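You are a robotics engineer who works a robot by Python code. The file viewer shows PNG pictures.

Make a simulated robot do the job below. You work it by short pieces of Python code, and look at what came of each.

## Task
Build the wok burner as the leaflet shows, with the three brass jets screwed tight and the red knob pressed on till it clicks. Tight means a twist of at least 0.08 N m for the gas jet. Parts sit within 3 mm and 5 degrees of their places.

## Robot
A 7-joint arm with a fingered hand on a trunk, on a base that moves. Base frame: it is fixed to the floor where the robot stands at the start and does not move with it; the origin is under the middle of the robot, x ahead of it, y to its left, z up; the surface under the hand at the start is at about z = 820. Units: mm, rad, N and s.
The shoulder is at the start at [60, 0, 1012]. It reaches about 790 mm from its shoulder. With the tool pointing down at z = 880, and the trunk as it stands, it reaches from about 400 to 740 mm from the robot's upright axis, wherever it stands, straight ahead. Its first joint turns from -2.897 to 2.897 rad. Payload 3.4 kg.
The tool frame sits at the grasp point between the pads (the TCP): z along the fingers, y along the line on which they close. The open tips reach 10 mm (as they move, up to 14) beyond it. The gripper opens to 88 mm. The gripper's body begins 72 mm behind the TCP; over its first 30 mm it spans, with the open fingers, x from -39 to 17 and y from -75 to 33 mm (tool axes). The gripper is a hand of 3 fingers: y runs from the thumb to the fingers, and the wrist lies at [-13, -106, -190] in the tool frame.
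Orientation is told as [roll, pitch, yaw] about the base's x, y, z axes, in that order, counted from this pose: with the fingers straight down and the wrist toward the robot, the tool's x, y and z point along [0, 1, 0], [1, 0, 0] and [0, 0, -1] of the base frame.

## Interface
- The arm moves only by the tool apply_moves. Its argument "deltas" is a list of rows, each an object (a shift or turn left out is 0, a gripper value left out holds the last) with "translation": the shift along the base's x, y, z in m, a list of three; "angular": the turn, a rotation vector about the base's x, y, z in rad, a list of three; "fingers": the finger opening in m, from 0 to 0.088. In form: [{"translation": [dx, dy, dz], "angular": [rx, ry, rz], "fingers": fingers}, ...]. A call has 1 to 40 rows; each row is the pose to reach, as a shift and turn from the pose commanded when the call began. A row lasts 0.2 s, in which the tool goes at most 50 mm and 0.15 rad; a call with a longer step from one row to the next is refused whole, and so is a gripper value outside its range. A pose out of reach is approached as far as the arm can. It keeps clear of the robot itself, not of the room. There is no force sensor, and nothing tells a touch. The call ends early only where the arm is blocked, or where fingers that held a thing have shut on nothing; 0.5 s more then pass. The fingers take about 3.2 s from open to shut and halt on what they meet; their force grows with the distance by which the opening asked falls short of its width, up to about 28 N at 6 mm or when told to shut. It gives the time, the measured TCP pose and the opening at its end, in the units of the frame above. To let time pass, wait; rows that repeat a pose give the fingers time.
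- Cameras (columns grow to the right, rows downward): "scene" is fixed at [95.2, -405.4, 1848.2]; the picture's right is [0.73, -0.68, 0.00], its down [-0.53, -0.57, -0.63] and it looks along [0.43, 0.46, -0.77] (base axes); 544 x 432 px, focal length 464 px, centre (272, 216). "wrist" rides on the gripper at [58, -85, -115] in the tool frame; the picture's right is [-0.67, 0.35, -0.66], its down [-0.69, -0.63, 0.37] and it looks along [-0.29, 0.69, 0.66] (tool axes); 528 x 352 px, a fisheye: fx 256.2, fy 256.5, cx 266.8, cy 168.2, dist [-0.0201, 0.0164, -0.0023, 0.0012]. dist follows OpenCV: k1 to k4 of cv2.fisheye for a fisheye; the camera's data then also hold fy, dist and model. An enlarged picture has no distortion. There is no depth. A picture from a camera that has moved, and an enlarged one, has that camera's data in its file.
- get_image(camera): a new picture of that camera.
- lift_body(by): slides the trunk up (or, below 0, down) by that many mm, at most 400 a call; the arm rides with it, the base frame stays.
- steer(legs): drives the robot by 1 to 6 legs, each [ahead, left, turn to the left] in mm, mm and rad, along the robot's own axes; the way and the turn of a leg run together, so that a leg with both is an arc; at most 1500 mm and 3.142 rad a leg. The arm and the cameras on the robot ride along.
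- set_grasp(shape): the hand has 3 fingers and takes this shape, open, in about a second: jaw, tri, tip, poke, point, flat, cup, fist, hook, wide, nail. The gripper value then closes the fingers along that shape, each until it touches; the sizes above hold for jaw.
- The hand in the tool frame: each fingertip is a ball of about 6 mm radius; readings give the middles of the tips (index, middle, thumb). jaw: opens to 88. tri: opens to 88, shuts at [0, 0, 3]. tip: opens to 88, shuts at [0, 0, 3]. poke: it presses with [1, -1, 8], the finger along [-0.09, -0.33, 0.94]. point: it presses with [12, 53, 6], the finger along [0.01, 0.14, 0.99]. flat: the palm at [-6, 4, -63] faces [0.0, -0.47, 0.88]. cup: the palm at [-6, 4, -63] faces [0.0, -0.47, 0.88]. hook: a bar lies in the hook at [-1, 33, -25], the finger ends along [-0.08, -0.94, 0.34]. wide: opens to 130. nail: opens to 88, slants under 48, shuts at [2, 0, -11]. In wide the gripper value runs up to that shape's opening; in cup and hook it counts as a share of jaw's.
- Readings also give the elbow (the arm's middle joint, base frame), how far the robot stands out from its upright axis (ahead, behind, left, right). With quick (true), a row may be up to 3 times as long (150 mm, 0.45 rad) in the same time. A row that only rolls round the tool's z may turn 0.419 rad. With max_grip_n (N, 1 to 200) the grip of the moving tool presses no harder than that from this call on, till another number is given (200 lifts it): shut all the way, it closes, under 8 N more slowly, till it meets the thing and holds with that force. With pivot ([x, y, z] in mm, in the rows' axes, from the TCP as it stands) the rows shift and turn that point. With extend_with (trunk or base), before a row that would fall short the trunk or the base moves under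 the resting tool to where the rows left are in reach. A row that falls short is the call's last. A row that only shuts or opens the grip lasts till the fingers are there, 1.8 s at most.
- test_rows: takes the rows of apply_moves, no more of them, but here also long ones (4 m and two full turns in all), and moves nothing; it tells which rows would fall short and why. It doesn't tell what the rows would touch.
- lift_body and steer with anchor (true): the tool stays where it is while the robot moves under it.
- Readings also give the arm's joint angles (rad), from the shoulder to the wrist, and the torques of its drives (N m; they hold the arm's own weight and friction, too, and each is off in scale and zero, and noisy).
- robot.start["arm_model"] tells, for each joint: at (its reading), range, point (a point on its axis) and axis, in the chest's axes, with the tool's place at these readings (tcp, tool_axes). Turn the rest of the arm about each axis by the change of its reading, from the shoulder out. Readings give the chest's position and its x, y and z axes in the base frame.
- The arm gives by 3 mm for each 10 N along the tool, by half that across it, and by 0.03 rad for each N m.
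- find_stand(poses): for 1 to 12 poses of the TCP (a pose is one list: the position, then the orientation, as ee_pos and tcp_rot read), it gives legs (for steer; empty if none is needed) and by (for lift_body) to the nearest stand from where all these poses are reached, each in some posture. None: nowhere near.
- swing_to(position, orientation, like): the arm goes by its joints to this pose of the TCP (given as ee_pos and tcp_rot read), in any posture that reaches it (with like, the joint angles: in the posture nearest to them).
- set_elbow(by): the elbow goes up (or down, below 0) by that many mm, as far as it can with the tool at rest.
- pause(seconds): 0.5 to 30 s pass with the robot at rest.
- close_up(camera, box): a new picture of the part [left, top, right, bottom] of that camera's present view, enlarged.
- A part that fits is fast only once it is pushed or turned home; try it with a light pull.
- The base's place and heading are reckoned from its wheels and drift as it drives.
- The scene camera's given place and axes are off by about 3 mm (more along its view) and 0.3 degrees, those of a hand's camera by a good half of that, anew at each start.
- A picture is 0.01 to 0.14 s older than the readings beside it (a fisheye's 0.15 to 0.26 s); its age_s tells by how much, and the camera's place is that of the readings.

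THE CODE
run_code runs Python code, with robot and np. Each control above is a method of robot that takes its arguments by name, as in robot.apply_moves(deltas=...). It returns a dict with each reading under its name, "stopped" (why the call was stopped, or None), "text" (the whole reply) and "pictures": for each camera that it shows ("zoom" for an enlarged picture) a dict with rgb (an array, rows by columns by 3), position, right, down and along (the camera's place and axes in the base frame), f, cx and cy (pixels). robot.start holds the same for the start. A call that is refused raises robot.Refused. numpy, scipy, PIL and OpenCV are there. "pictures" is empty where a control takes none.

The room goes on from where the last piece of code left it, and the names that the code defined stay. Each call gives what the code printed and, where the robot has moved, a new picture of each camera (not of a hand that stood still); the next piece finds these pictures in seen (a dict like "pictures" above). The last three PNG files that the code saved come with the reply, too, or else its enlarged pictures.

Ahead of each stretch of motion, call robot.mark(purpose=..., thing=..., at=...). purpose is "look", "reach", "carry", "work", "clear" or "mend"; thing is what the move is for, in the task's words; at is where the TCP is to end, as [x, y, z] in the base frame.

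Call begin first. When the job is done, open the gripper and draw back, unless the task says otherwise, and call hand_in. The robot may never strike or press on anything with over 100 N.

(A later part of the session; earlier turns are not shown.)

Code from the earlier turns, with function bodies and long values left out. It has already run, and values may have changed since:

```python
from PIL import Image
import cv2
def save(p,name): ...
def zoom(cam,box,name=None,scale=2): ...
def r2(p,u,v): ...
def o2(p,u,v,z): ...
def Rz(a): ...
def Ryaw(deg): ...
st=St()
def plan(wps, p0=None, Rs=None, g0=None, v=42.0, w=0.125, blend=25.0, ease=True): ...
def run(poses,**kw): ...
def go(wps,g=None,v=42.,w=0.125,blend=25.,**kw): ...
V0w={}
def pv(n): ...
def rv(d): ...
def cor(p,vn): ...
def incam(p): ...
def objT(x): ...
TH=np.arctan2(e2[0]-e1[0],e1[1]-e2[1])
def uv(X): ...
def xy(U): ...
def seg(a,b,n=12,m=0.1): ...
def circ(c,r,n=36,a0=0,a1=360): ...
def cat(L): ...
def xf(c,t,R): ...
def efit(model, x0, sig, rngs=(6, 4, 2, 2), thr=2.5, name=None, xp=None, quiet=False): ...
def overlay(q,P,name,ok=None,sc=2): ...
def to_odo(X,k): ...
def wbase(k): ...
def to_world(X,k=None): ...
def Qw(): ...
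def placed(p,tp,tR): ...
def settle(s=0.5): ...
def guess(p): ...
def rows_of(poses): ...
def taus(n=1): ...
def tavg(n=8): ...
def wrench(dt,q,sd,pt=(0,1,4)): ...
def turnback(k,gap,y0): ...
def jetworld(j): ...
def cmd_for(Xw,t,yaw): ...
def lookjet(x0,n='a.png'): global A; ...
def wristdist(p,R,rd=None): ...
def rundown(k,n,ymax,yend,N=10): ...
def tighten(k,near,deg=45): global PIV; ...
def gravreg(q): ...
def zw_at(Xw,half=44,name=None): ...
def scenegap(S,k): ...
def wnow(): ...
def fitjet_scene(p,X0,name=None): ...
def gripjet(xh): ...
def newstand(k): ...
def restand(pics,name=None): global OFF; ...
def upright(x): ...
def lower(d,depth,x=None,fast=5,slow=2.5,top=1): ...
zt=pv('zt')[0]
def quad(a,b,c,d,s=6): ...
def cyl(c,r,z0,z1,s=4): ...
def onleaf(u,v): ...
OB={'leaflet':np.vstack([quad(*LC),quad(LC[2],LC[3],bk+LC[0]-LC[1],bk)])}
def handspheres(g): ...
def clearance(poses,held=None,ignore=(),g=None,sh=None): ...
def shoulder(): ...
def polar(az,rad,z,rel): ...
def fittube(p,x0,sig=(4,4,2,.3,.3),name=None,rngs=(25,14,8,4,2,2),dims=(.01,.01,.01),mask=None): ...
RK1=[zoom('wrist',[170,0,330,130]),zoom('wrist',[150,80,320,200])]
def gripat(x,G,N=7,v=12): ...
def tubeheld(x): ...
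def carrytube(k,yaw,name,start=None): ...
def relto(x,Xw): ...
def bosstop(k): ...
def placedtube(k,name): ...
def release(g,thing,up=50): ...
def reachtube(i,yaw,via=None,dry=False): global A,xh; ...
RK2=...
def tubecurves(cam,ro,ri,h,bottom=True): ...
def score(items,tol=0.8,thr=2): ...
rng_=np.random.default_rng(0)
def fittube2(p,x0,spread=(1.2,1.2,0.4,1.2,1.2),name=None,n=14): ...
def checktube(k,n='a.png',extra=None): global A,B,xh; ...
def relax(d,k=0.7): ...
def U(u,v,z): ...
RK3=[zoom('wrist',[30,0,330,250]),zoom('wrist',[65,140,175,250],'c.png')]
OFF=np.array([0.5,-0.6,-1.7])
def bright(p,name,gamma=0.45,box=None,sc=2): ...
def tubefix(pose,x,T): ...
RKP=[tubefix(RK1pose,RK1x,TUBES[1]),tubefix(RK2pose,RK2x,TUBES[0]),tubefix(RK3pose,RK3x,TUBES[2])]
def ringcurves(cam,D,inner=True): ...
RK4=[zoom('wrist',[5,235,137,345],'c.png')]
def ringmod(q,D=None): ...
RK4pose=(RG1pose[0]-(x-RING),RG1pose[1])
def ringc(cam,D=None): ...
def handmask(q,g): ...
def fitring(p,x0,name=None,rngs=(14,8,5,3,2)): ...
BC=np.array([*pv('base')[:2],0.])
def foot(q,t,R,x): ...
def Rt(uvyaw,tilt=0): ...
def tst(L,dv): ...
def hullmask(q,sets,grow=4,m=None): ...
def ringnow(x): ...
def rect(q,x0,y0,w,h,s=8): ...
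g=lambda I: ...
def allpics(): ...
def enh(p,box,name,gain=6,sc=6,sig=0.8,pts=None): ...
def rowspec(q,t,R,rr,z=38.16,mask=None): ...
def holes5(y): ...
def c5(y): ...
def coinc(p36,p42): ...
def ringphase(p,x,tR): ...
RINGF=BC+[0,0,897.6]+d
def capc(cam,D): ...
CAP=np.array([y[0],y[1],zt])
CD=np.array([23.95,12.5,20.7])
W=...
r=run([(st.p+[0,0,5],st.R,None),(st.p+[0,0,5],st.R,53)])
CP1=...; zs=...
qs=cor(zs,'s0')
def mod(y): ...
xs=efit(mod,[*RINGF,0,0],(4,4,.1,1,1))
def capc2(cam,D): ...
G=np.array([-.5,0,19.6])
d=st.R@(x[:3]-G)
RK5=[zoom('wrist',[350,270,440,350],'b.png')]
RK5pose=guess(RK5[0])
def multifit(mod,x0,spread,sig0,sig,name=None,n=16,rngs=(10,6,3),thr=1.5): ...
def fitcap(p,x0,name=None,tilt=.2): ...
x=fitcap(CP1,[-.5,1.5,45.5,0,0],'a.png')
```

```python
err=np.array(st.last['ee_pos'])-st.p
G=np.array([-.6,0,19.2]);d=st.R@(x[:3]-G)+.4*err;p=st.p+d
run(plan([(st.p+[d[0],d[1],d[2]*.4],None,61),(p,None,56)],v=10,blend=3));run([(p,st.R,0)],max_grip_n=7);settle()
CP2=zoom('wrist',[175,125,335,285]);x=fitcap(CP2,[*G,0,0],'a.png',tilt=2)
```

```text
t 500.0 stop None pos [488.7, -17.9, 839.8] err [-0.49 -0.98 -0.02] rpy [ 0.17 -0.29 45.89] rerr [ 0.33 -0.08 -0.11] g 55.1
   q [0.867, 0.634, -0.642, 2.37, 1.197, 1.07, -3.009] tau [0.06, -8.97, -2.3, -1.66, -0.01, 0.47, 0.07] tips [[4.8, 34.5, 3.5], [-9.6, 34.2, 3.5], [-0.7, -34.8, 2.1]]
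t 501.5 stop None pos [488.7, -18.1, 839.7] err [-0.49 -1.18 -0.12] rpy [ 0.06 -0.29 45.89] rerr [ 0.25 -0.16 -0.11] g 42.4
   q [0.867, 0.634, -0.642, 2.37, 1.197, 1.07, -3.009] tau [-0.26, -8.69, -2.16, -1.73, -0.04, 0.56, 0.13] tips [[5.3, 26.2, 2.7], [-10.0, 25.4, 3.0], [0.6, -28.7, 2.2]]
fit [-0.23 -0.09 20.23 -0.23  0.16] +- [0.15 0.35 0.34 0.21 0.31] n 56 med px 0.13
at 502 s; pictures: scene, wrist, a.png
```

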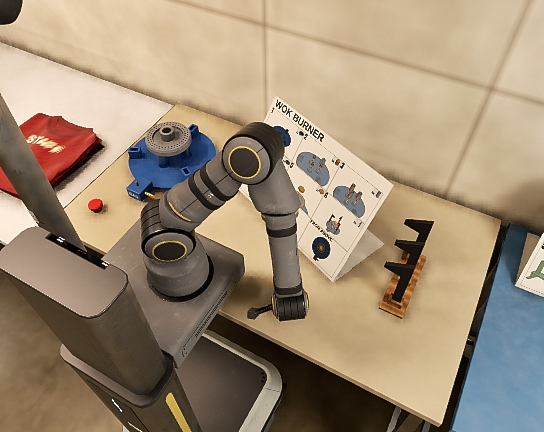

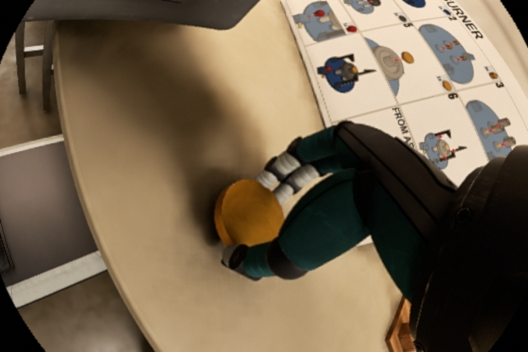

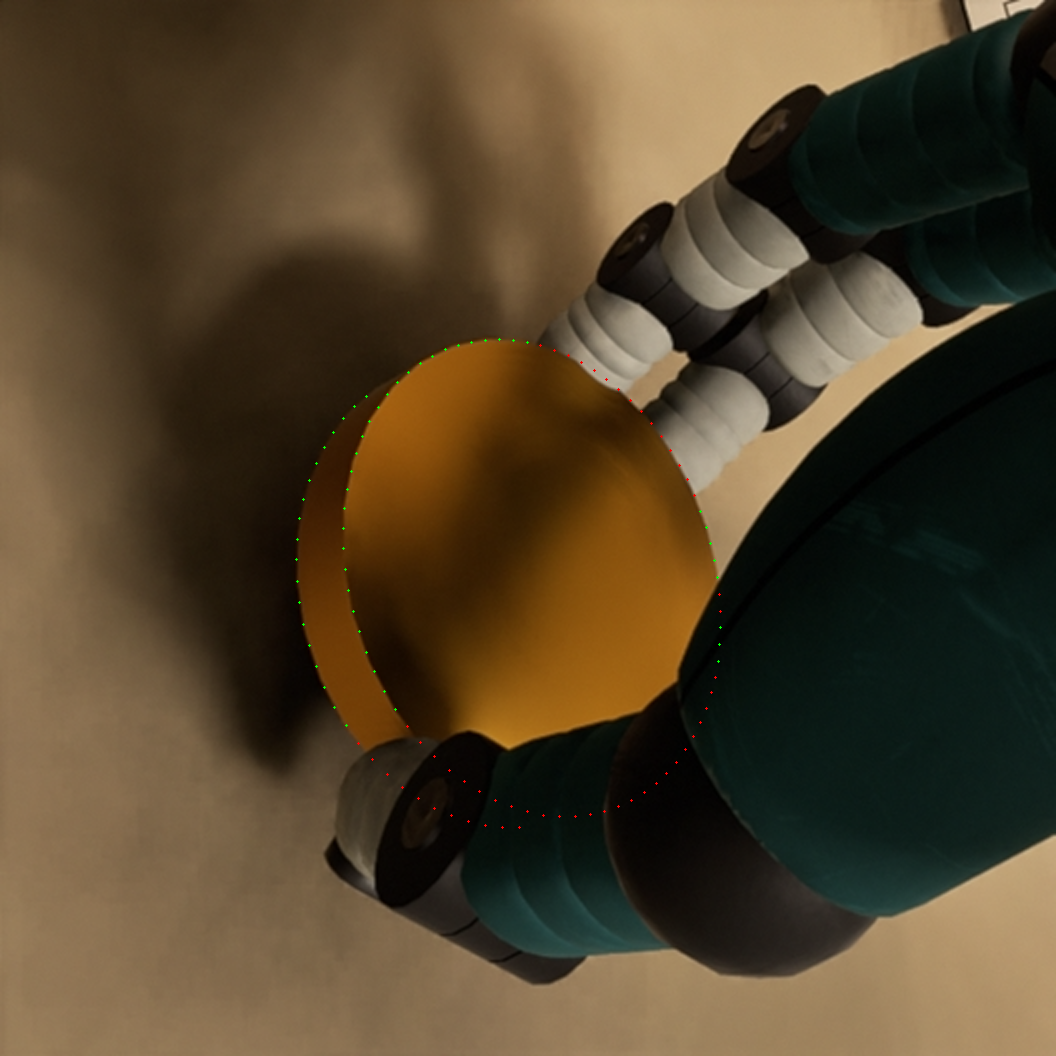

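```python
HUB=np.array([588.05,588.2,884.6+59.12])
p,R=cmd_for(HUB+[0,0,14],x[:3],44)
robot.mark(purpose='carry',thing='brass cap',at=(p-[0,0,26]).tolist())
run([(st.p,st.R,0)],max_grip_n=13)
W=[(st.p+[0,0,60],None,None),(U(560,-160,955),Ryaw(45),None),(U(665,-40,1015),None,None),(U(705,150,1025),Ryaw(44),None),(p+[0,0,35],R,None),(p,R,None)]
ps=[(st.p+[0,0,3],st.R,None),(st.p+[0,0,10],st.R,None)]+plan(W,p0=st.p+[0,0,10],v=36,blend=30);clearance(ps,held=np.array([[0,0,4,25.]]),g=44)
t=robot.test_rows(deltas=rows_of(ps))['text'];print(t)
if t.startswith('every'):
    run(ps);settle();CP3=zoom('wrist',[175,125,335,285]);RG=zoom('wrist',[110,110,350,350]);x=fitcap(CP3,x,'a.png',tilt=2);wnow()
    zs=zoom('scene',[125,85,215,157],'c.png',2.5);save(RG,'b.png')
```

```text
t 502.7 stop None pos [488.6, -18.0, 839.9] err [-0.59 -1.08  0.08] rpy [ 0.06 -0.29 45.89] rerr [ 0.25 -0.16 -0.11] g 40.6
   q [0.867, 0.634, -0.644, 2.37, 1.196, 1.07, -3.009] tau [-0.26, -8.39, -2.21, -1.73, 0.03, 0.5, 0.12] tips [[5.1, 25.3, 3.0], [-9.7, 26.1, 2.3], [0.0, -27.6, 3.3]]
rows 26 wrist dist 260 405 {'leaflet': (69, 11, 5), 'tubeL': (58, 25, 23), 'tubeR': (58, 25, 23), 'tubeF': (58, 25, 23), 'ring': (7, 25, 23)}
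every row is in reach
fingertips at the last pose, as now bent (base frame): [[608.0, 604.0, 977.0], [618.0, 593.0, 977.0], [573.0, 562.0, 977.0]]
t 509.2 stop None pos [592.3, 582.0, 981.5] err [-1.02 -0.42  1.62] rpy [ 0.29 -0.11 43.95] rerr [ 0.29  0.12 -0.05] g 39.7
   q [-0.431, 0.429, 0.37, 1.836, -0.897, 0.396, 1.023] tau [0.4, -12.02, 0.51, -4.9, -0.13, -0.27, 0.07] tips [[5.6, 26.7, 2.8], [-9.7, 26.1, 2.3], [0.0, -27.6, 3.3]]
fit [-0.24  0.71 20.99 -0.19 -0.39] +- [0.15 0.37 0.36 0.22 0.33] n 57 med px 0.18
Traceback (most recent call last):
  File "code131", line 9, in <module>
    run(ps);settle();CP3=zoom('wrist',[175,125,335,285]);RG=zoom('wrist',[110,110,350,350]);x=fitcap(CP3,x,'a.png',tilt=2);wnow()
                                                                                                                           ~~~~^^
  File "code56", line 6, in wnow
    def wnow(): return wrench(np.array(st.last['joint torques'])-gravreg(np.array(st.last['joint angles']))@GM,np.array(st.last['joint angles']),sF*1.3,pt=(-1,2,4))
                                                                 ~~~~~~~^^^^^^^^^^^^^^^^^^^^^^^^^^^^^^^^^^^
  File "code54", line 7, in gravreg
    R=np.eye(3);t=np.zeros(3);Rs=[];_,_,P,Ax=fk(q)
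                                             ~~^^^
  File "code9", line 67, in fk
    pts.append(R@AP[i]+t);axs.append(R@AX[i]);Ri=Rot.from_rotvec(AX[i]*(q[i]-qa[i])).as_matrix()
                                                                             ~~^^^
KeyError: 0
at 510 s; pictures: scene, wrist, a.png
```

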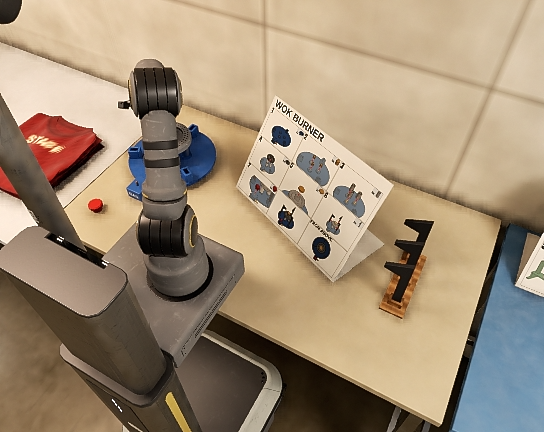

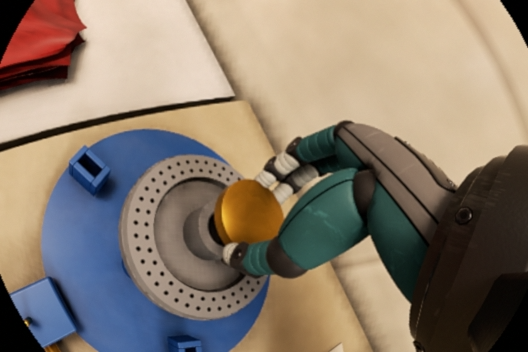

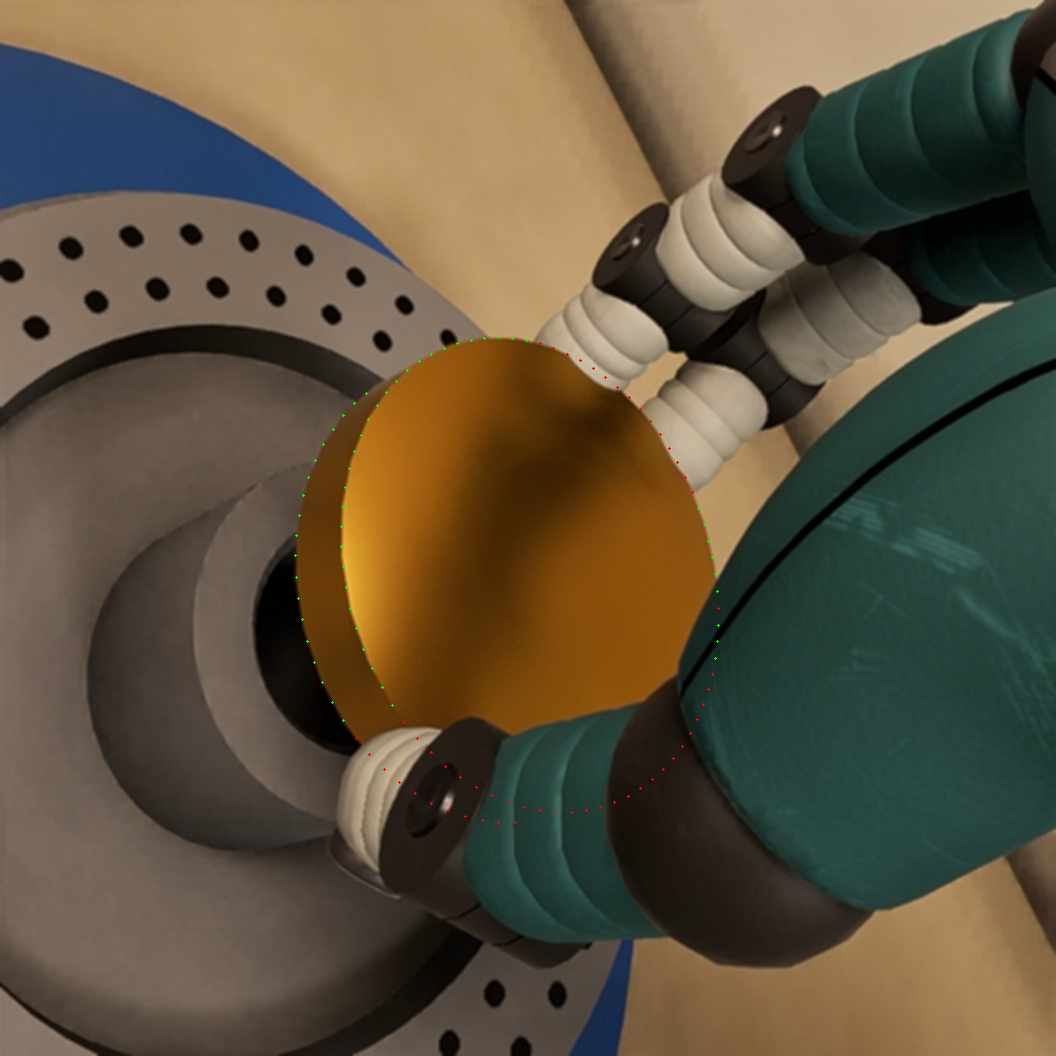

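```python
qa=np.array(robot.start['arm_model']['at'])
import dis,types
def gl(code):
    s={i.argval for i in dis.get_instructions(code) if i.opname=='LOAD_GLOBAL'}
    for c_ in code.co_consts:
        if isinstance(c_,types.CodeType): s|=gl(c_)
    return s
use={}
for n_,f_ in list(globals().items()):
    if isinstance(f_,types.FunctionType) and f_.__globals__ is globals():
        for k_ in gl(f_.__code__):
            if k_ in globals() and not callable(globals()[k_]) and not isinstance(globals()[k_],types.ModuleType): use.setdefault(k_,[]).append(n_)
print({k:v[:2] for k,v in use.items()});wnow()
CAPHULL=cat([circ([0,0,12.5],24,24),circ([0,0,21],24,24),circ([0,0,0],12,12)])[0]
def fitring2(p,x0,xc,name=None):
    q=incam(p);t,Ro=objT([*xc[:5],0]);q['mask']=hullmask(q,[t+CAPHULL@Ro.T],m=handmask(q,44),grow=2)
    def mod(x):
        t,R=objT([*x[:5],0]);return [(q,*xf(ringc(R.T@(q['position']-t)),t,R))]
    return multifit(mod,x0,(1,1,1,.1,.1),(3,3,3,.3,.3),(3,3,3,.3,.3),name,n=6)
xr=fitring2(RG,[0,1,95,0,0],x,'a.png');t,Ro=objT([*xr,0]);hub_t=t+Ro@[0,0,59.12];print('hub top in tool',hub_t,'cap foot',x[:3])
```

```text
{'robot': ['zoom', 'zat'], 'R0': ['Rrpy', 'rpy_of'], 'st': ['plan', 'rows_of'], 'AP': ['fk', 'wristdist'], 'qa': ['fk', 'gravreg'], 'AX': ['fk', 'gravreg'], 'AM': ['fk'], 'LG': ['warp'], 'ey': ['Lpt', 'rect'], 'Lh': ['Lpt'], 'res': ['Lpt'], 'ex': ['Lpt', 'rect'], 'Lo': ['Lpt'], 'VIEWS': ['addview', 'obX'], 'OBS': ['ob', 'obX'], 'PAR': ['par', 'pv'], 'STC': ['campose', 'to_odo'], 'MODELS': ['point'], 'SIG': ['obres'], 'TH': ['uv', 'xy'], 'MR': ['tool_from_cam', 'toolpose'], 'MP': ['tool_from_cam', 'toolpose'], 'BPTS': ['obbase'], 'BD': ['locate', 'onstud'], 'B': ['check', 'checktube'], 'A': ['check', 'onstud'], 'xj': ['check'], 'OFF': ['studpose', 'cmd_for'],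 'PIV': ['studpose', 'regrip'], 'xs': ['gapnow', 'startyaw'], 'FREE': ['lookjet'], 'GM': ['wnow'], 'sF': ['wnow'], 'qs': ['mod'], 'S0': ['onleaf'], 'c_': ['onleaf'], 'nL': ['onleaf'], 'OB': ['clearance', 'placedtube'], 'TD': ['fittube', 'fittube2'], 'xh': ['carrytube', 'checktube'], 'TUBES': ['reachtube'], 'GT': ['reachtube'], 'rng_': ['fittube2', 'f'], 'RD': ['ringmod', 'ringc'], 'RINGHULL': ['ringnow'], 'BC': ['ringnow'], 'LA': ['rect'], 'hp': ['c5'], 'CD': ['fitcap']}
wrench by hand [0.236, 0.253, 0.927, -0.023, 0.006, -0.02] +- [0.512, 0.494, 0.485, 0.082, 0.091, 0.06] res [ 0.04  0.04  0.08 -0.05  0.    0.01 -0.  ]
fit [-0.25  0.49 94.04  0.04  0.13] +- [0.07 0.06 0.1  0.1  0.08] n 256 med px 0.17
hub top in tool [-0.29  0.63 34.92] cap foot [-0.24  0.71 20.99]
at 510 s; pictures: a.png
```

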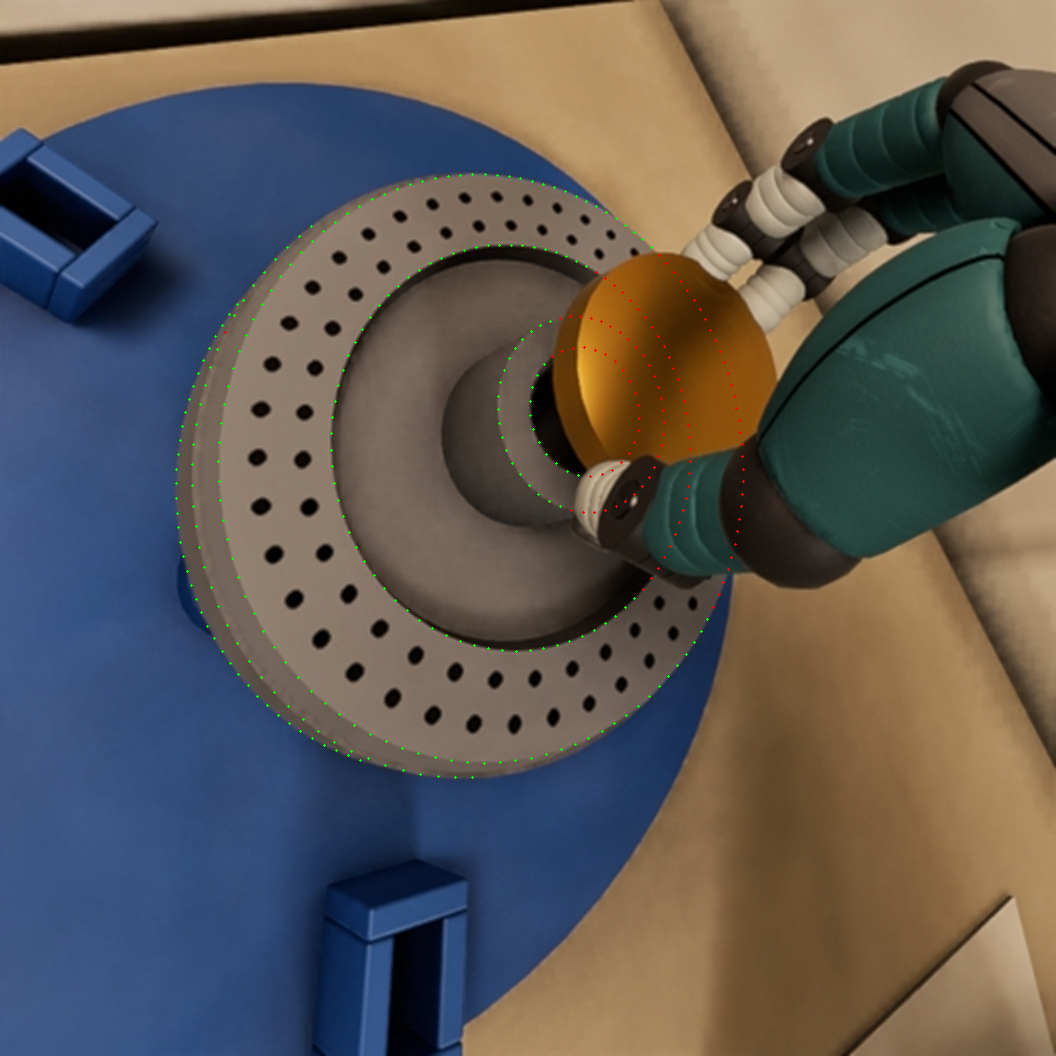

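```python
d=-Qw()@st.R@(hub_t-x[:3]);lower(d,13.3,fast=5,slow=3);settle()
CP4=zoom('wrist',[175,125,335,285]);RG=zoom('wrist',[110,110,350,350]);x=fitcap(CP4,x,'a.png',tilt=2);wnow()
xr=fitring2(RG,[0,.5,67.5,0,0],x,'b.png');t,Ro=objT([*xr,0]);hub_t=t+Ro@[0,0,59.12];print('cap foot minus hub top',x[:3]-hub_t)
```

```text
t 511.8 stop None pos [592.5, 582.3, 953.9] err [-0.79 -0.03  1.26] rpy [ 0.29 -0.11 43.95] rerr [ 0.29  0.12 -0.05] g 39.5
   q [-0.476, 0.482, 0.314, 1.854, -1.037, 0.342, 1.168] tau [-0.54, -10.95, 0.07, -3.77, -0.12, -0.13, 0.14] tips [[4.8, 27.3, 3.0], [-9.8, 25.9, 2.4], [1.6, -27.3, 1.7]]
fit [-0.22  1.46 21.05 -0.42 -0.71] +- [0.15 0.33 0.32 0.22 0.29] n 58 med px 0.18
wrench by hand [-0.74, -0.35, -1.032, -0.075, 0.059, 0.013] +- [0.532, 0.505, 0.527, 0.081, 0.093, 0.057] res [-0.02  0.14  0.05 -0.23  0.08  0.03 -0.02]
fit [ 0.28  0.62 67.19 -0.01  0.22] +- [0.06 0.06 0.08 0.1  0.07] n 231 med px 0.15
cap foot minus hub top [-0.52  0.61 12.97]
at 512 s; pictures: scene, wrist, a.png, b.png
```

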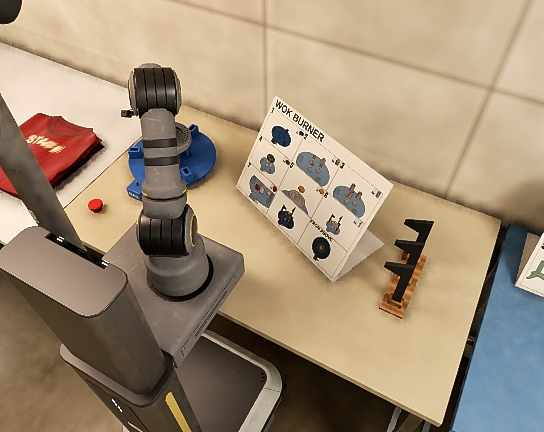

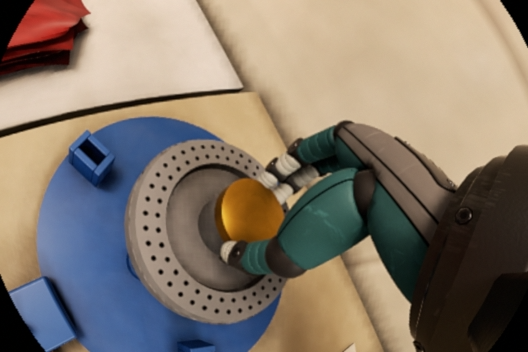

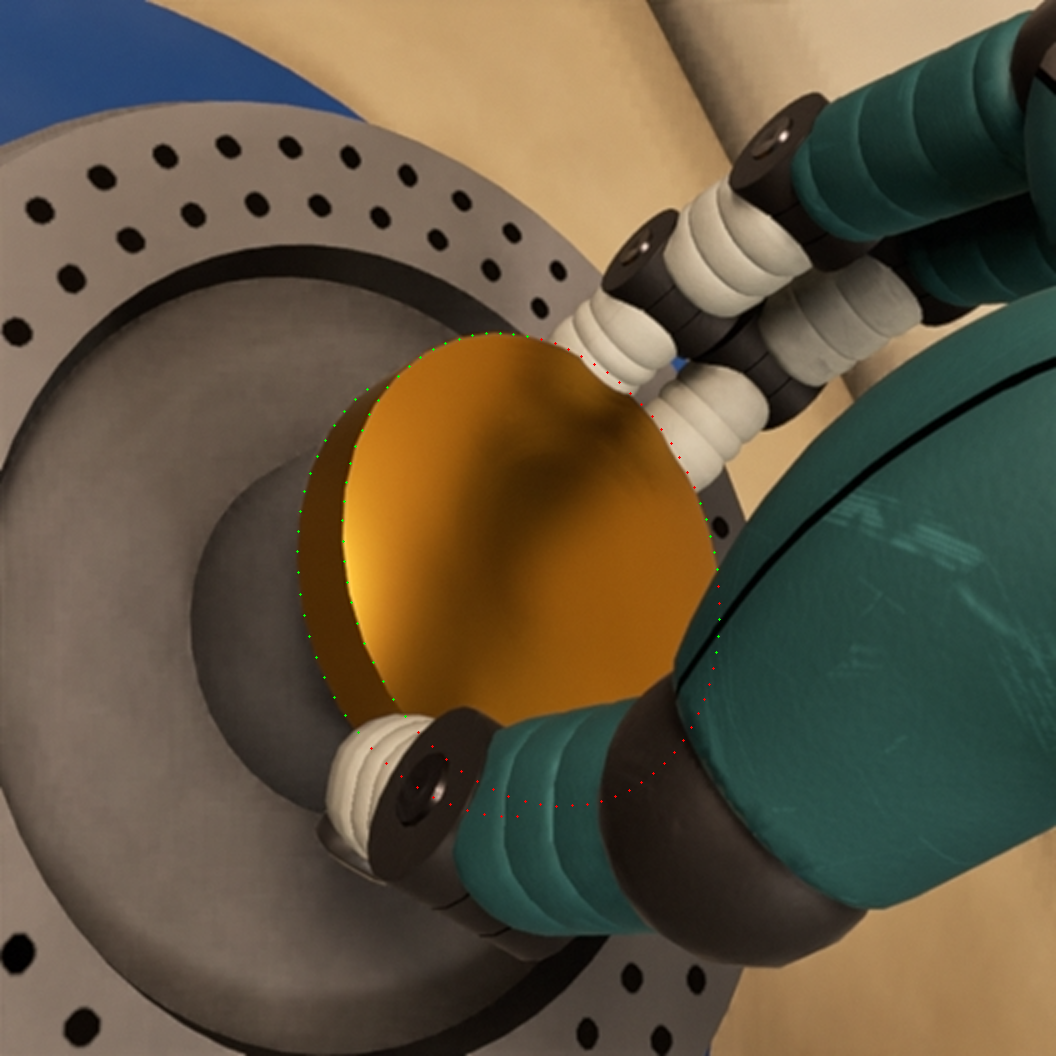

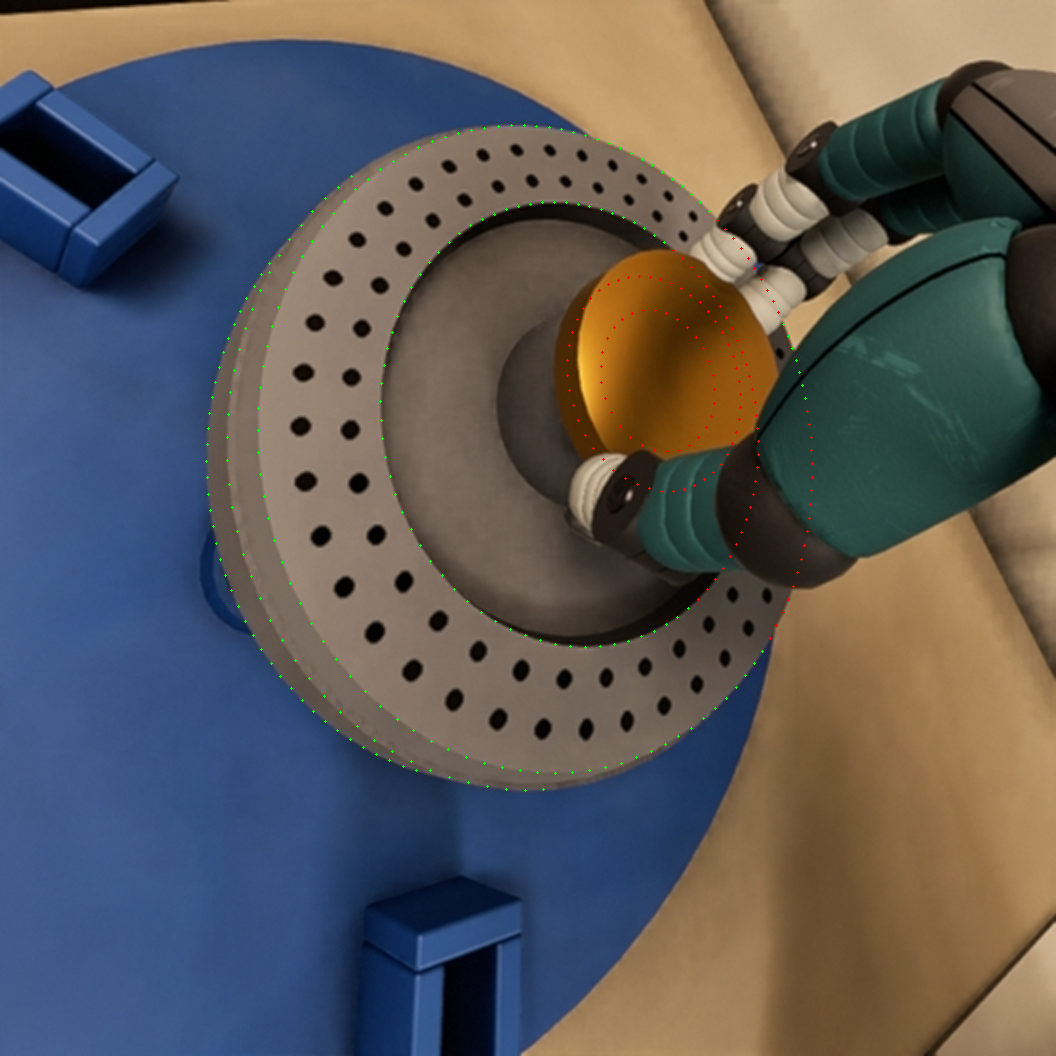

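```python
zsup=zoom('scene',[345,212,475,322],'c.png',2.5);qS=cor(zsup,'s0')
SD=np.array([10.8,5.,110.,51.5,128.,138.,166.])  # half width, half thickness, knee z, tip x, tip bottom, tip top, heel top
def suppoly(D): w,h,zk,xt,z0,z1,zh=D;return np.array([(-w,0),(w,0),(w,zk),(xt,z0),(xt,z1),(-w,zh)])
def supc(cam,D,zmin=0,step=4,inner=True):
    V=suppoly(D);h=D[1];n=len(V);L=[];vis=[]
    for i in range(n):
        a,b=V[i],V[(i+1)%n];nn=np.array([b[1]-a[1],a[0]-b[0]]);vis.append(nn@(cam[[0,2]]-a)>0)
    for s in(-1,1):
        fv=s*cam[1]>h
        for i in range(n):
            if (fv!=vis[i]) or (inner and fv and vis[i] and i==4):
                a,b=V[i].copy(),V[(i+1)%n].copy()
                if max(a[1],b[1])<zmin: continue
                a[1]=max(a[1],zmin);b[1]=max(b[1],zmin);L.append(seg([a[0],s*h,a[1]],[b[0],s*h,b[1]],[8,22,12,4,18,34][i],.07))
    for i in range(n):
        if vis[i]!=vis[i-1] and i!=2 and V[i][1]>=zmin: L.append(seg([V[i][0],-h,V[i][1]],[V[i][0],h,V[i][1]],4,.2))
    return cat(L)
def supT(y): return xy([y[0],y[1],y[2]]),Rz(TH+np.pi/2)@rv(y[3:6])
SP=[np.array([u,-406.5,826.3,0,0,0.]) for u in(593.5,664.7,735.3)]
VW=[qS,placed(RK4[0],*RK4pose),cor(V0w['sup'],'w0')]+[placed(p,*RKP[i]) for i,L_ in enumerate((RK1,RK2,RK3)) for p in L_]
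def supall(q,SP,D,zmin=24):
    return cat([xf(supc(R.T@(q['position']-t),D,zmin),t,R) for t,R in map(supT,SP)])
ims=[]
for q in VW:
    overlay(q,supall(q,SP,SD)[0],'t.png',sc=1);ims.append(cv2.resize(np.asarray(Image.open('t.png')),(400,400)));print(uv(q['position']),q['f'])
while len(ims)%4: ims.append(ims[0]*0)
Image.fromarray(np.vstack([np.hstack(ims[i:i+4]) for i in range(0,len(ims),4)])).save('a.png')
```

```text
[ -33.91 -411.65 1843.57] 1823.0
[ 719.66 -390.96 1255.38] 285.4
[ 361.08 -198.46 1253.96] 1479.4
[ 417.14 -246.79 1010.75] 680.7
[ 417.14 -246.79 1010.75] 717.6
[ 476.91 -237.92 1009.73] 821.4
[ 476.91 -237.92 1009.73] 516.5
[ 476.91 -237.92 1009.73] 1046.6
[ 476.91 -237.92 1009.73] 672.8
[ 536.54 -382.35 1009.4 ] 200.5
[ 536.54 -382.35 1009.4 ] 766.0
at 512 s; pictures: c.png, t.png, a.png
```

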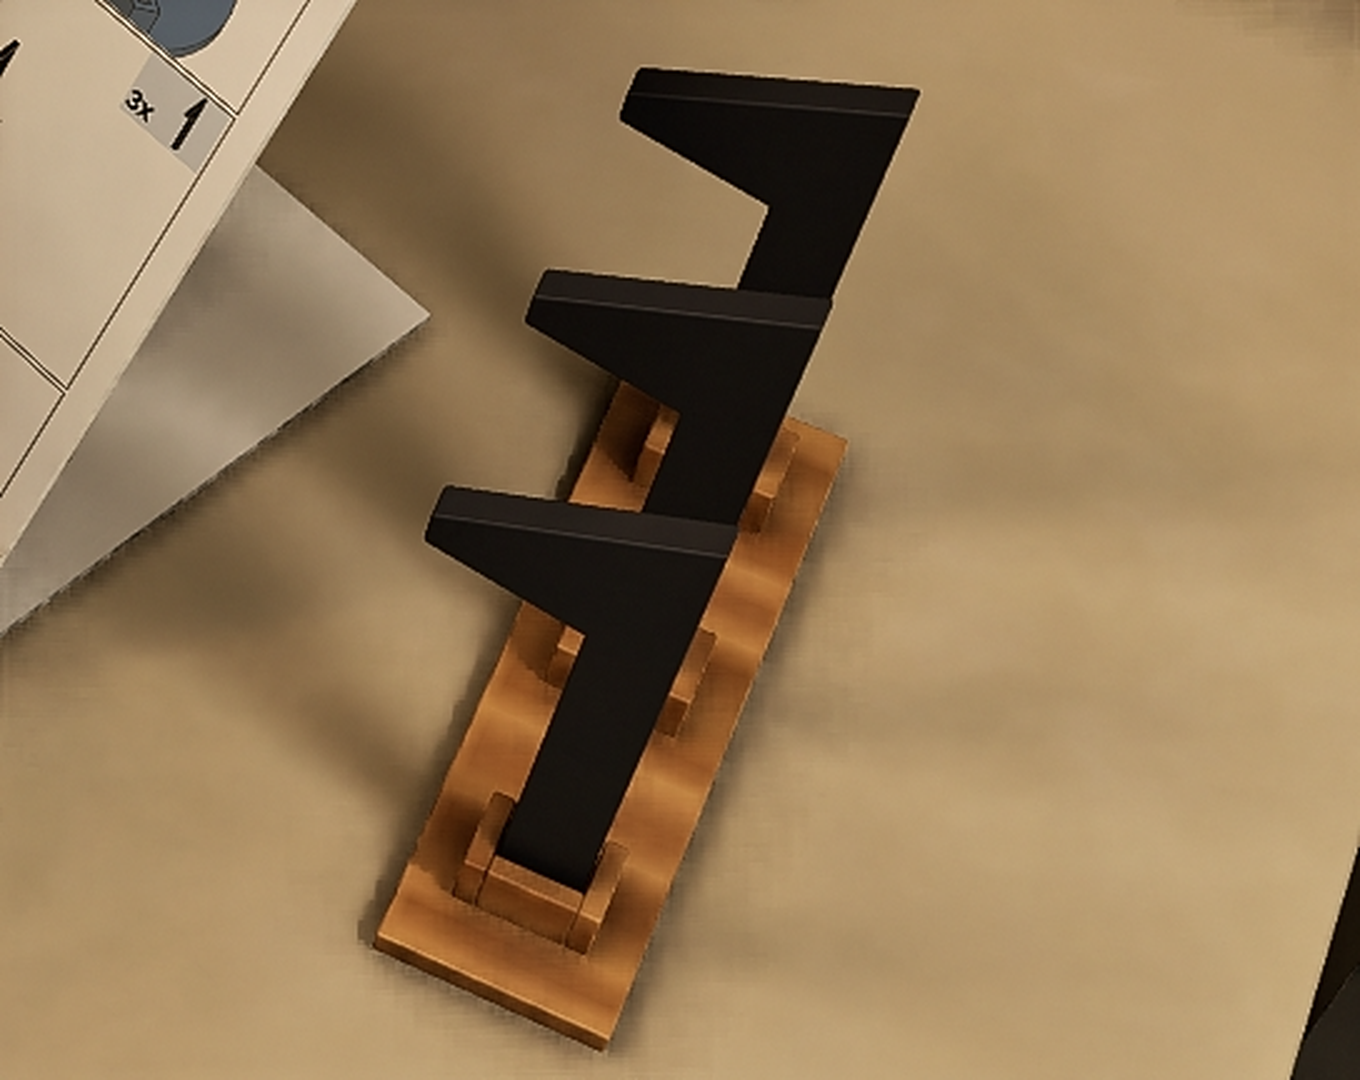

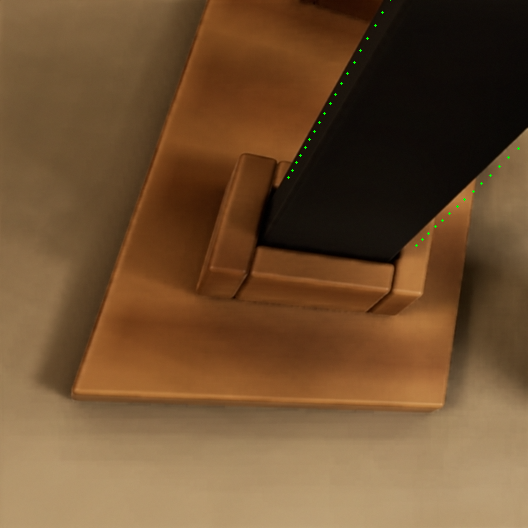

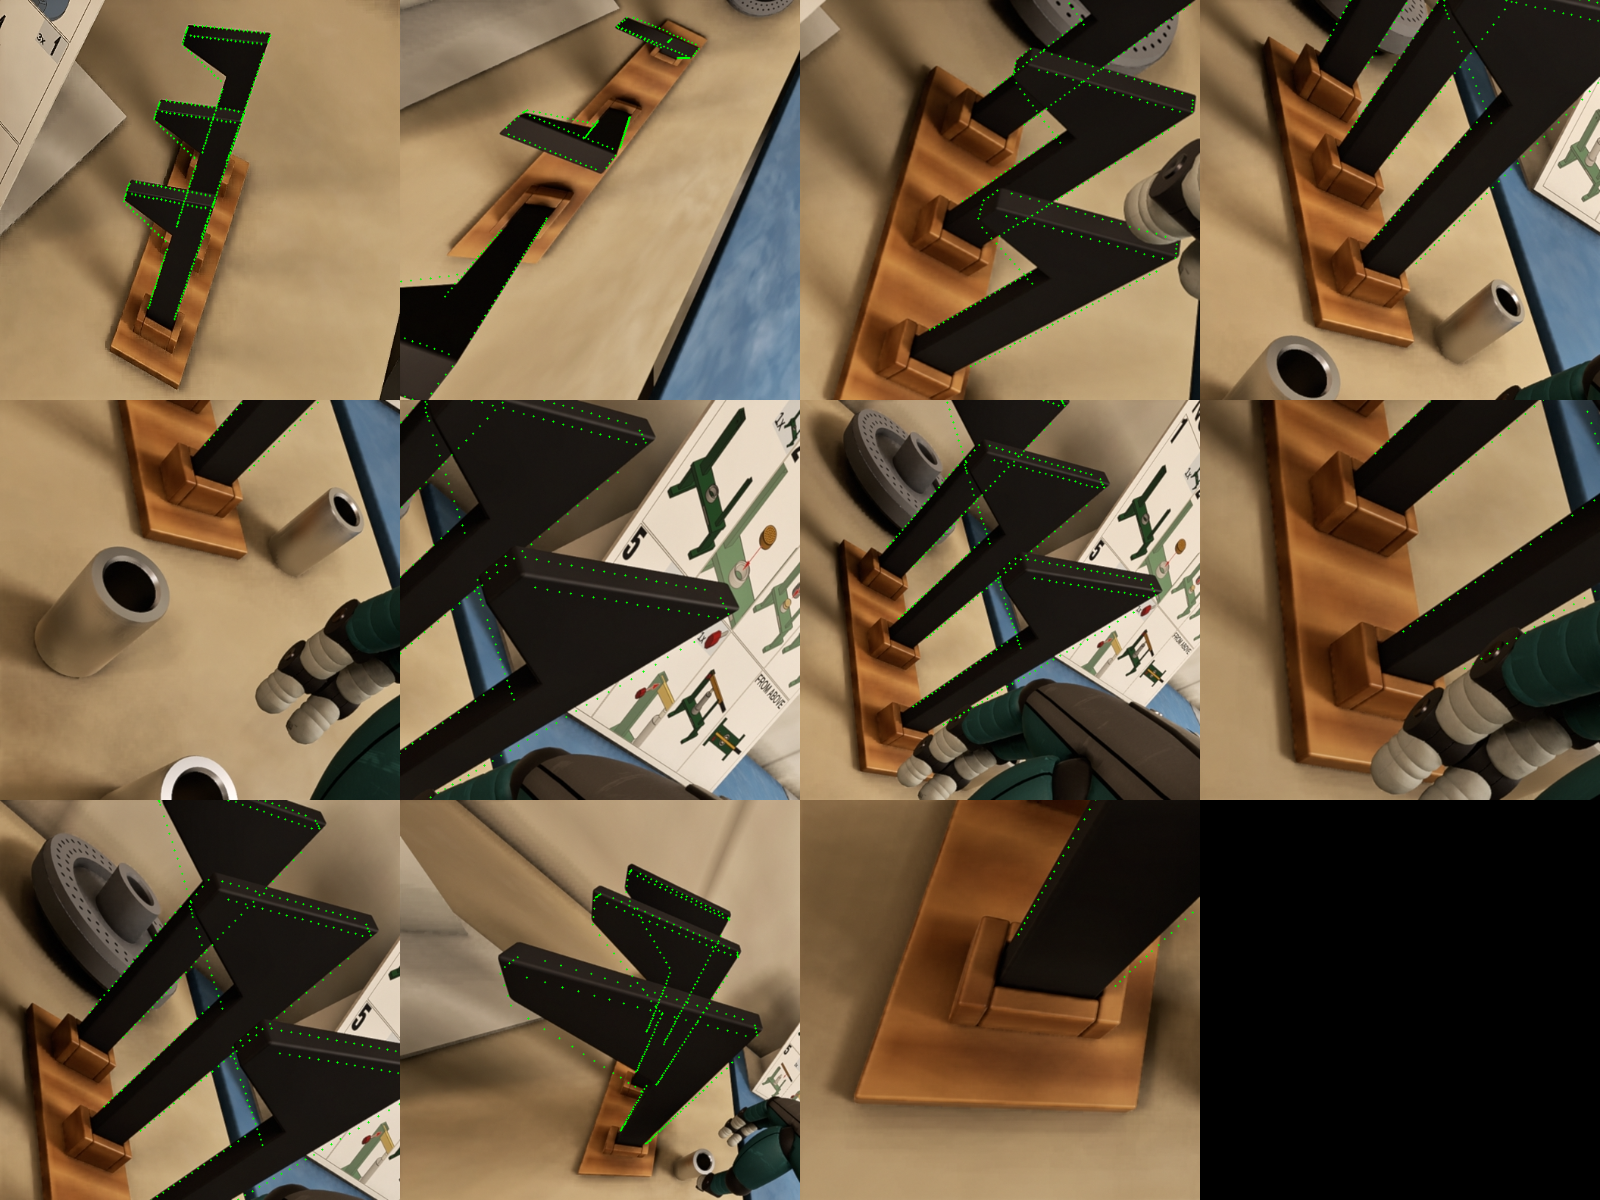

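```python
def supsets(D):
    V=suppoly(D);h=D[1];f=lambda I:np.array([(a[0],s*h,a[1]) for a in I for s in(-1,1)]);return [f([V[0],V[1],V[2],V[5]]),f(V[2:])]
def supc(cam,D,zmin=0,inner=True,D0=None):
    V=suppoly(D);V0_=suppoly(D if D0 is None else D0);h=D[1];n=len(V);L=[];vis=[]
    for i in range(n):
        a,b=V0_[i],V0_[(i+1)%n];nn=np.array([b[1]-a[1],a[0]-b[0]]);vis.append(nn@(cam[[0,2]]-a)>0)
    for s in(-1,1):
        fv=s*cam[1]>5
        for i in range(n):
            if (fv!=vis[i]) or (inner and fv and vis[i] and i==4):
                a,b=V[i].copy(),V[(i+1)%n].copy()
                if max(a[1],b[1])<zmin: continue
                a[1]=max(a[1],zmin);b[1]=max(b[1],zmin);L.append(seg([a[0],s*h,a[1]],[b[0],s*h,b[1]],[8,22,12,4,18,34][i],.07))
    for i in range(n):
        if vis[i]!=vis[i-1] and i!=2 and V0_[i][1]>=zmin: L.append(seg([V[i][0],-h,V[i][1]],[V[i][0],h,V[i][1]],4,.2))
    return cat(L)
SD=np.array([10.3,5.,116.,52,129.,138.5,166.5]);SP=[np.array([u,-406,826.3,0,0,0.]) for u in(593.5,664.7,735.3)]
grp=[0,1,2,3,3,4,4,4,4,5,5];Z=np.r_[SD,np.concatenate(SP),np.zeros(18)];Z0=Z.copy()
sigZ=np.r_[[2,1,6,3,4,3,3],np.tile([4,4,.001,1.5,1.5,1.5],3),[.01]*3,[1.5]*15]
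for rn in((10,6),(4,3,2)):
    Dk=Z[:7].copy();Tk=[supT(Z[7+6*j:13+6*j]) for j in range(3)];items=[]
    for q,gi in zip(VW,grp):
        off=Z[25+3*gi:28+3*gi]
        for j in range(3):
            qq=dict(q);qq['mask']=hullmask(q,[Tk[k][0]+off+P@Tk[k][1].T for k in range(3) if k!=j for P in supsets(Dk)],grow=4)
            items.append((qq,gi,j,Tk[j][1].T@(q['position']-Tk[j][0])))
    def modZ(z):
        T=[supT(z[7+6*j:13+6*j]) for j in range(3)];return [(q,*xf(supc(cam,z[:7],26,False,Dk),T[j][0]+z[25+3*gi:28+3*gi],T[j][1])) for q,gi,j,cam in items]
    Z=efit(modZ,Z,sigZ,rngs=rn,xp=Z0,quiet=True,thr=4)
SD=Z[:7].copy();SP=[Z[7+6*j:13+6*j].copy() for j in range(3)];print(SD,SP,Z[25:].reshape(-1,3))
ims=[]
for q,gi in zip(VW,grp):
    overlay(q,supall(q,SP,SD)[0]+Z[25+3*gi:28+3*gi],'a.png',sc=1);ims.append(cv2.resize(np.asarray(Image.open('a.png')),(400,400)))
while len(ims)%4: ims.append(ims[0]*0)
Image.fromarray(np.vstack([np.hstack(ims[i:i+4]) for i in range(0,len(ims),4)])).save('a.png')
q=placed(RK5[0],*RK5pose);X0=o2(q,219,651,zt)
def height_at(q,X0,u,v):
    o,dd=r2(q,u,v);s_=((X0-o)[:2]@dd[:2])/(dd[:2]@dd[:2]);return o+s_*dd
X1=height_at(q,X0,262,658);X2=o2(q,328,632,X1[2]);print('board',X1[2]-zt,'pocket top',height_at(q,X2,443,651)[2]-zt)
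```

```text
[ 10.75   4.58 118.62  51.77 128.61 139.45 168.24] [array([ 594.72, -407.21,  826.3 ,   -0.22,    0.15,   -0.05]), array([ 664.55, -406.67,  826.3 ,   -0.1 ,    0.01,    0.12]), array([ 734.06, -406.19,  826.3 ,    0.23,   -0.16,    0.66])] [[-0.   -0.   -0.  ]
 [-0.42 -0.12  0.35]
 [ 0.51  0.26 -0.5 ]
 [ 0.71  0.44  0.93]
 [ 0.37  0.47  0.68]
 [ 0.42  0.88  0.6 ]]
board 6.923878850755159 pocket top 24.753365789276245
at 512 s; pictures: a.png
```

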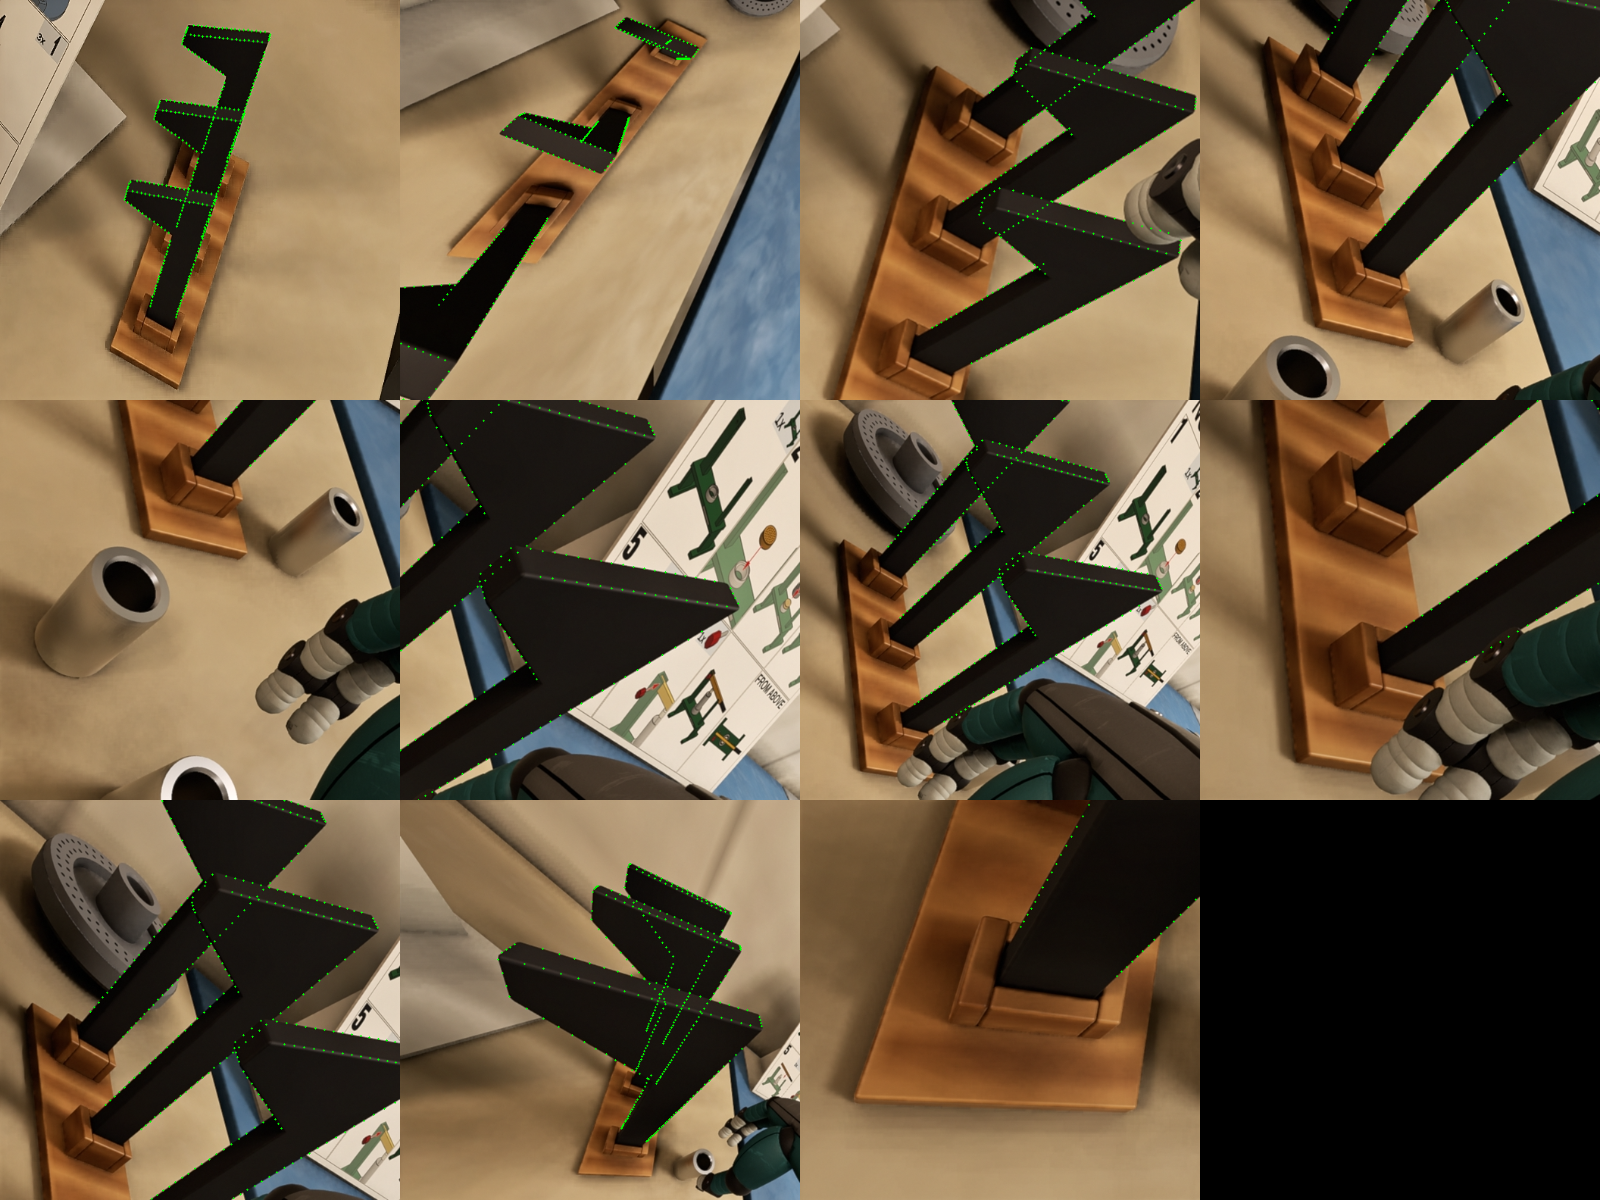

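```python
GPT=np.array([5.3,0,138.]);PIN=np.array([-.7,0,3.])
def suphand(t,R,s,tilt,gp=GPT):
    Rh=R@np.array([[s,0,0],[0,-s,0],[0,0,-1.]])@rv([0,-tilt,0]);return t+R@gp-Rh@PIN,Rh
def odo(p,R,dz=0): return to_odo(p+[0,0,dz]-OFF,st.stand),Qw().T@R
def sockT(k):
    c=np.mean([wbase(('sock',k,j)) for j in('i+','i-','o+','o-')],0);return c,Rz(np.radians(pv('base')[2]+{'B':0,'L':120,'R':-120}[k]+180))
def supcloud(t,R):
    V=suppoly(SD);f=lambda a,y:np.array([a[0],y,a[1]]);return t+np.vstack([quad(*[f(V[i],y) for i in I],s=4) for I in((0,1,2,5),(2,3,4,5)) for y in(-5,5)])@R.T
for j in range(3): OB[f'sup{j+1}']=supcloud(*supT(SP[j]))
OB['ring']=np.vstack([OB['ring'],cyl(RINGF,24,944,956)])
bu=uv(to_world([*st.last['robot x, y, heading'][:2],0]));OB['slab']=np.vstack([quad(*[xy([bu[0]+a,bu[1]+b,z]) for a,b in((-150,-104),(172,-104),(172,172),(-150,172))],s=8) for z in(882,920,959)])
print(uv(sockT('L')[0]),uv(sockT('L')[1][:,0]))
pg,Rg=odo(*suphand(*supT(SP[0]),-1,-8));print(uv(to_world(pg)),uv(Rg@[-13,-106,-190.]),wristdist(pg,Rg))
W=[(st.p+[0,0,65],Rt(22),None),(U(735,160,1065),Rt(-25),40),(U(650,-130,1080),Rt(-100),36),(U(598,-370,1065),Rt(-168,-8),None),(pg+[0,0,65],Rg,None),(pg+[0,0,12],Rg,34)]
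ps=plan(W,g0=58,w=.135,blend=28);clearance(ps);print(robot.test_rows(deltas=rows_of(ps))['text']);print(np.round([uv(to_world(p)) for p,_,_ in ps[:4]+ps[-6:]]))
```

```text
[688.33 469.94 869.33] [ 0.5  -0.87  0.  ]
[ 594.86 -401.68  969.28] [105.7   38.71 186.64] 529.9157700624476
rows 32 wrist dist 315 532 {'leaflet': (49, 31, 19), 'sup1': (11, 31, 5), 'sup2': (26, 31, 11), 'tubeL': (59, 0, 0), 'tubeR': (66, 0, 5), 'tubeF': (59, 0, 10), 'ring': (7, 0, 10)}
every row is in reach
fingertips at the last pose, as now bent (base frame): [[665.0, -215.0, 979.0], [661.0, -200.0, 977.0], [715.0, -195.0, 979.0]]
[[ 744.  373.  966.]
 [ 744.  370.  991.]
 [ 743.  355. 1017.]
 [ 742.  325. 1028.]
 [ 604. -343. 1066.]
 [ 599. -368. 1061.]
 [ 596. -387. 1045.]
 [ 595. -399. 1019.]
 [ 595. -401.  994.]
 [ 595. -402.  981.]]
at 512 s; pictures: scene, wrist
```

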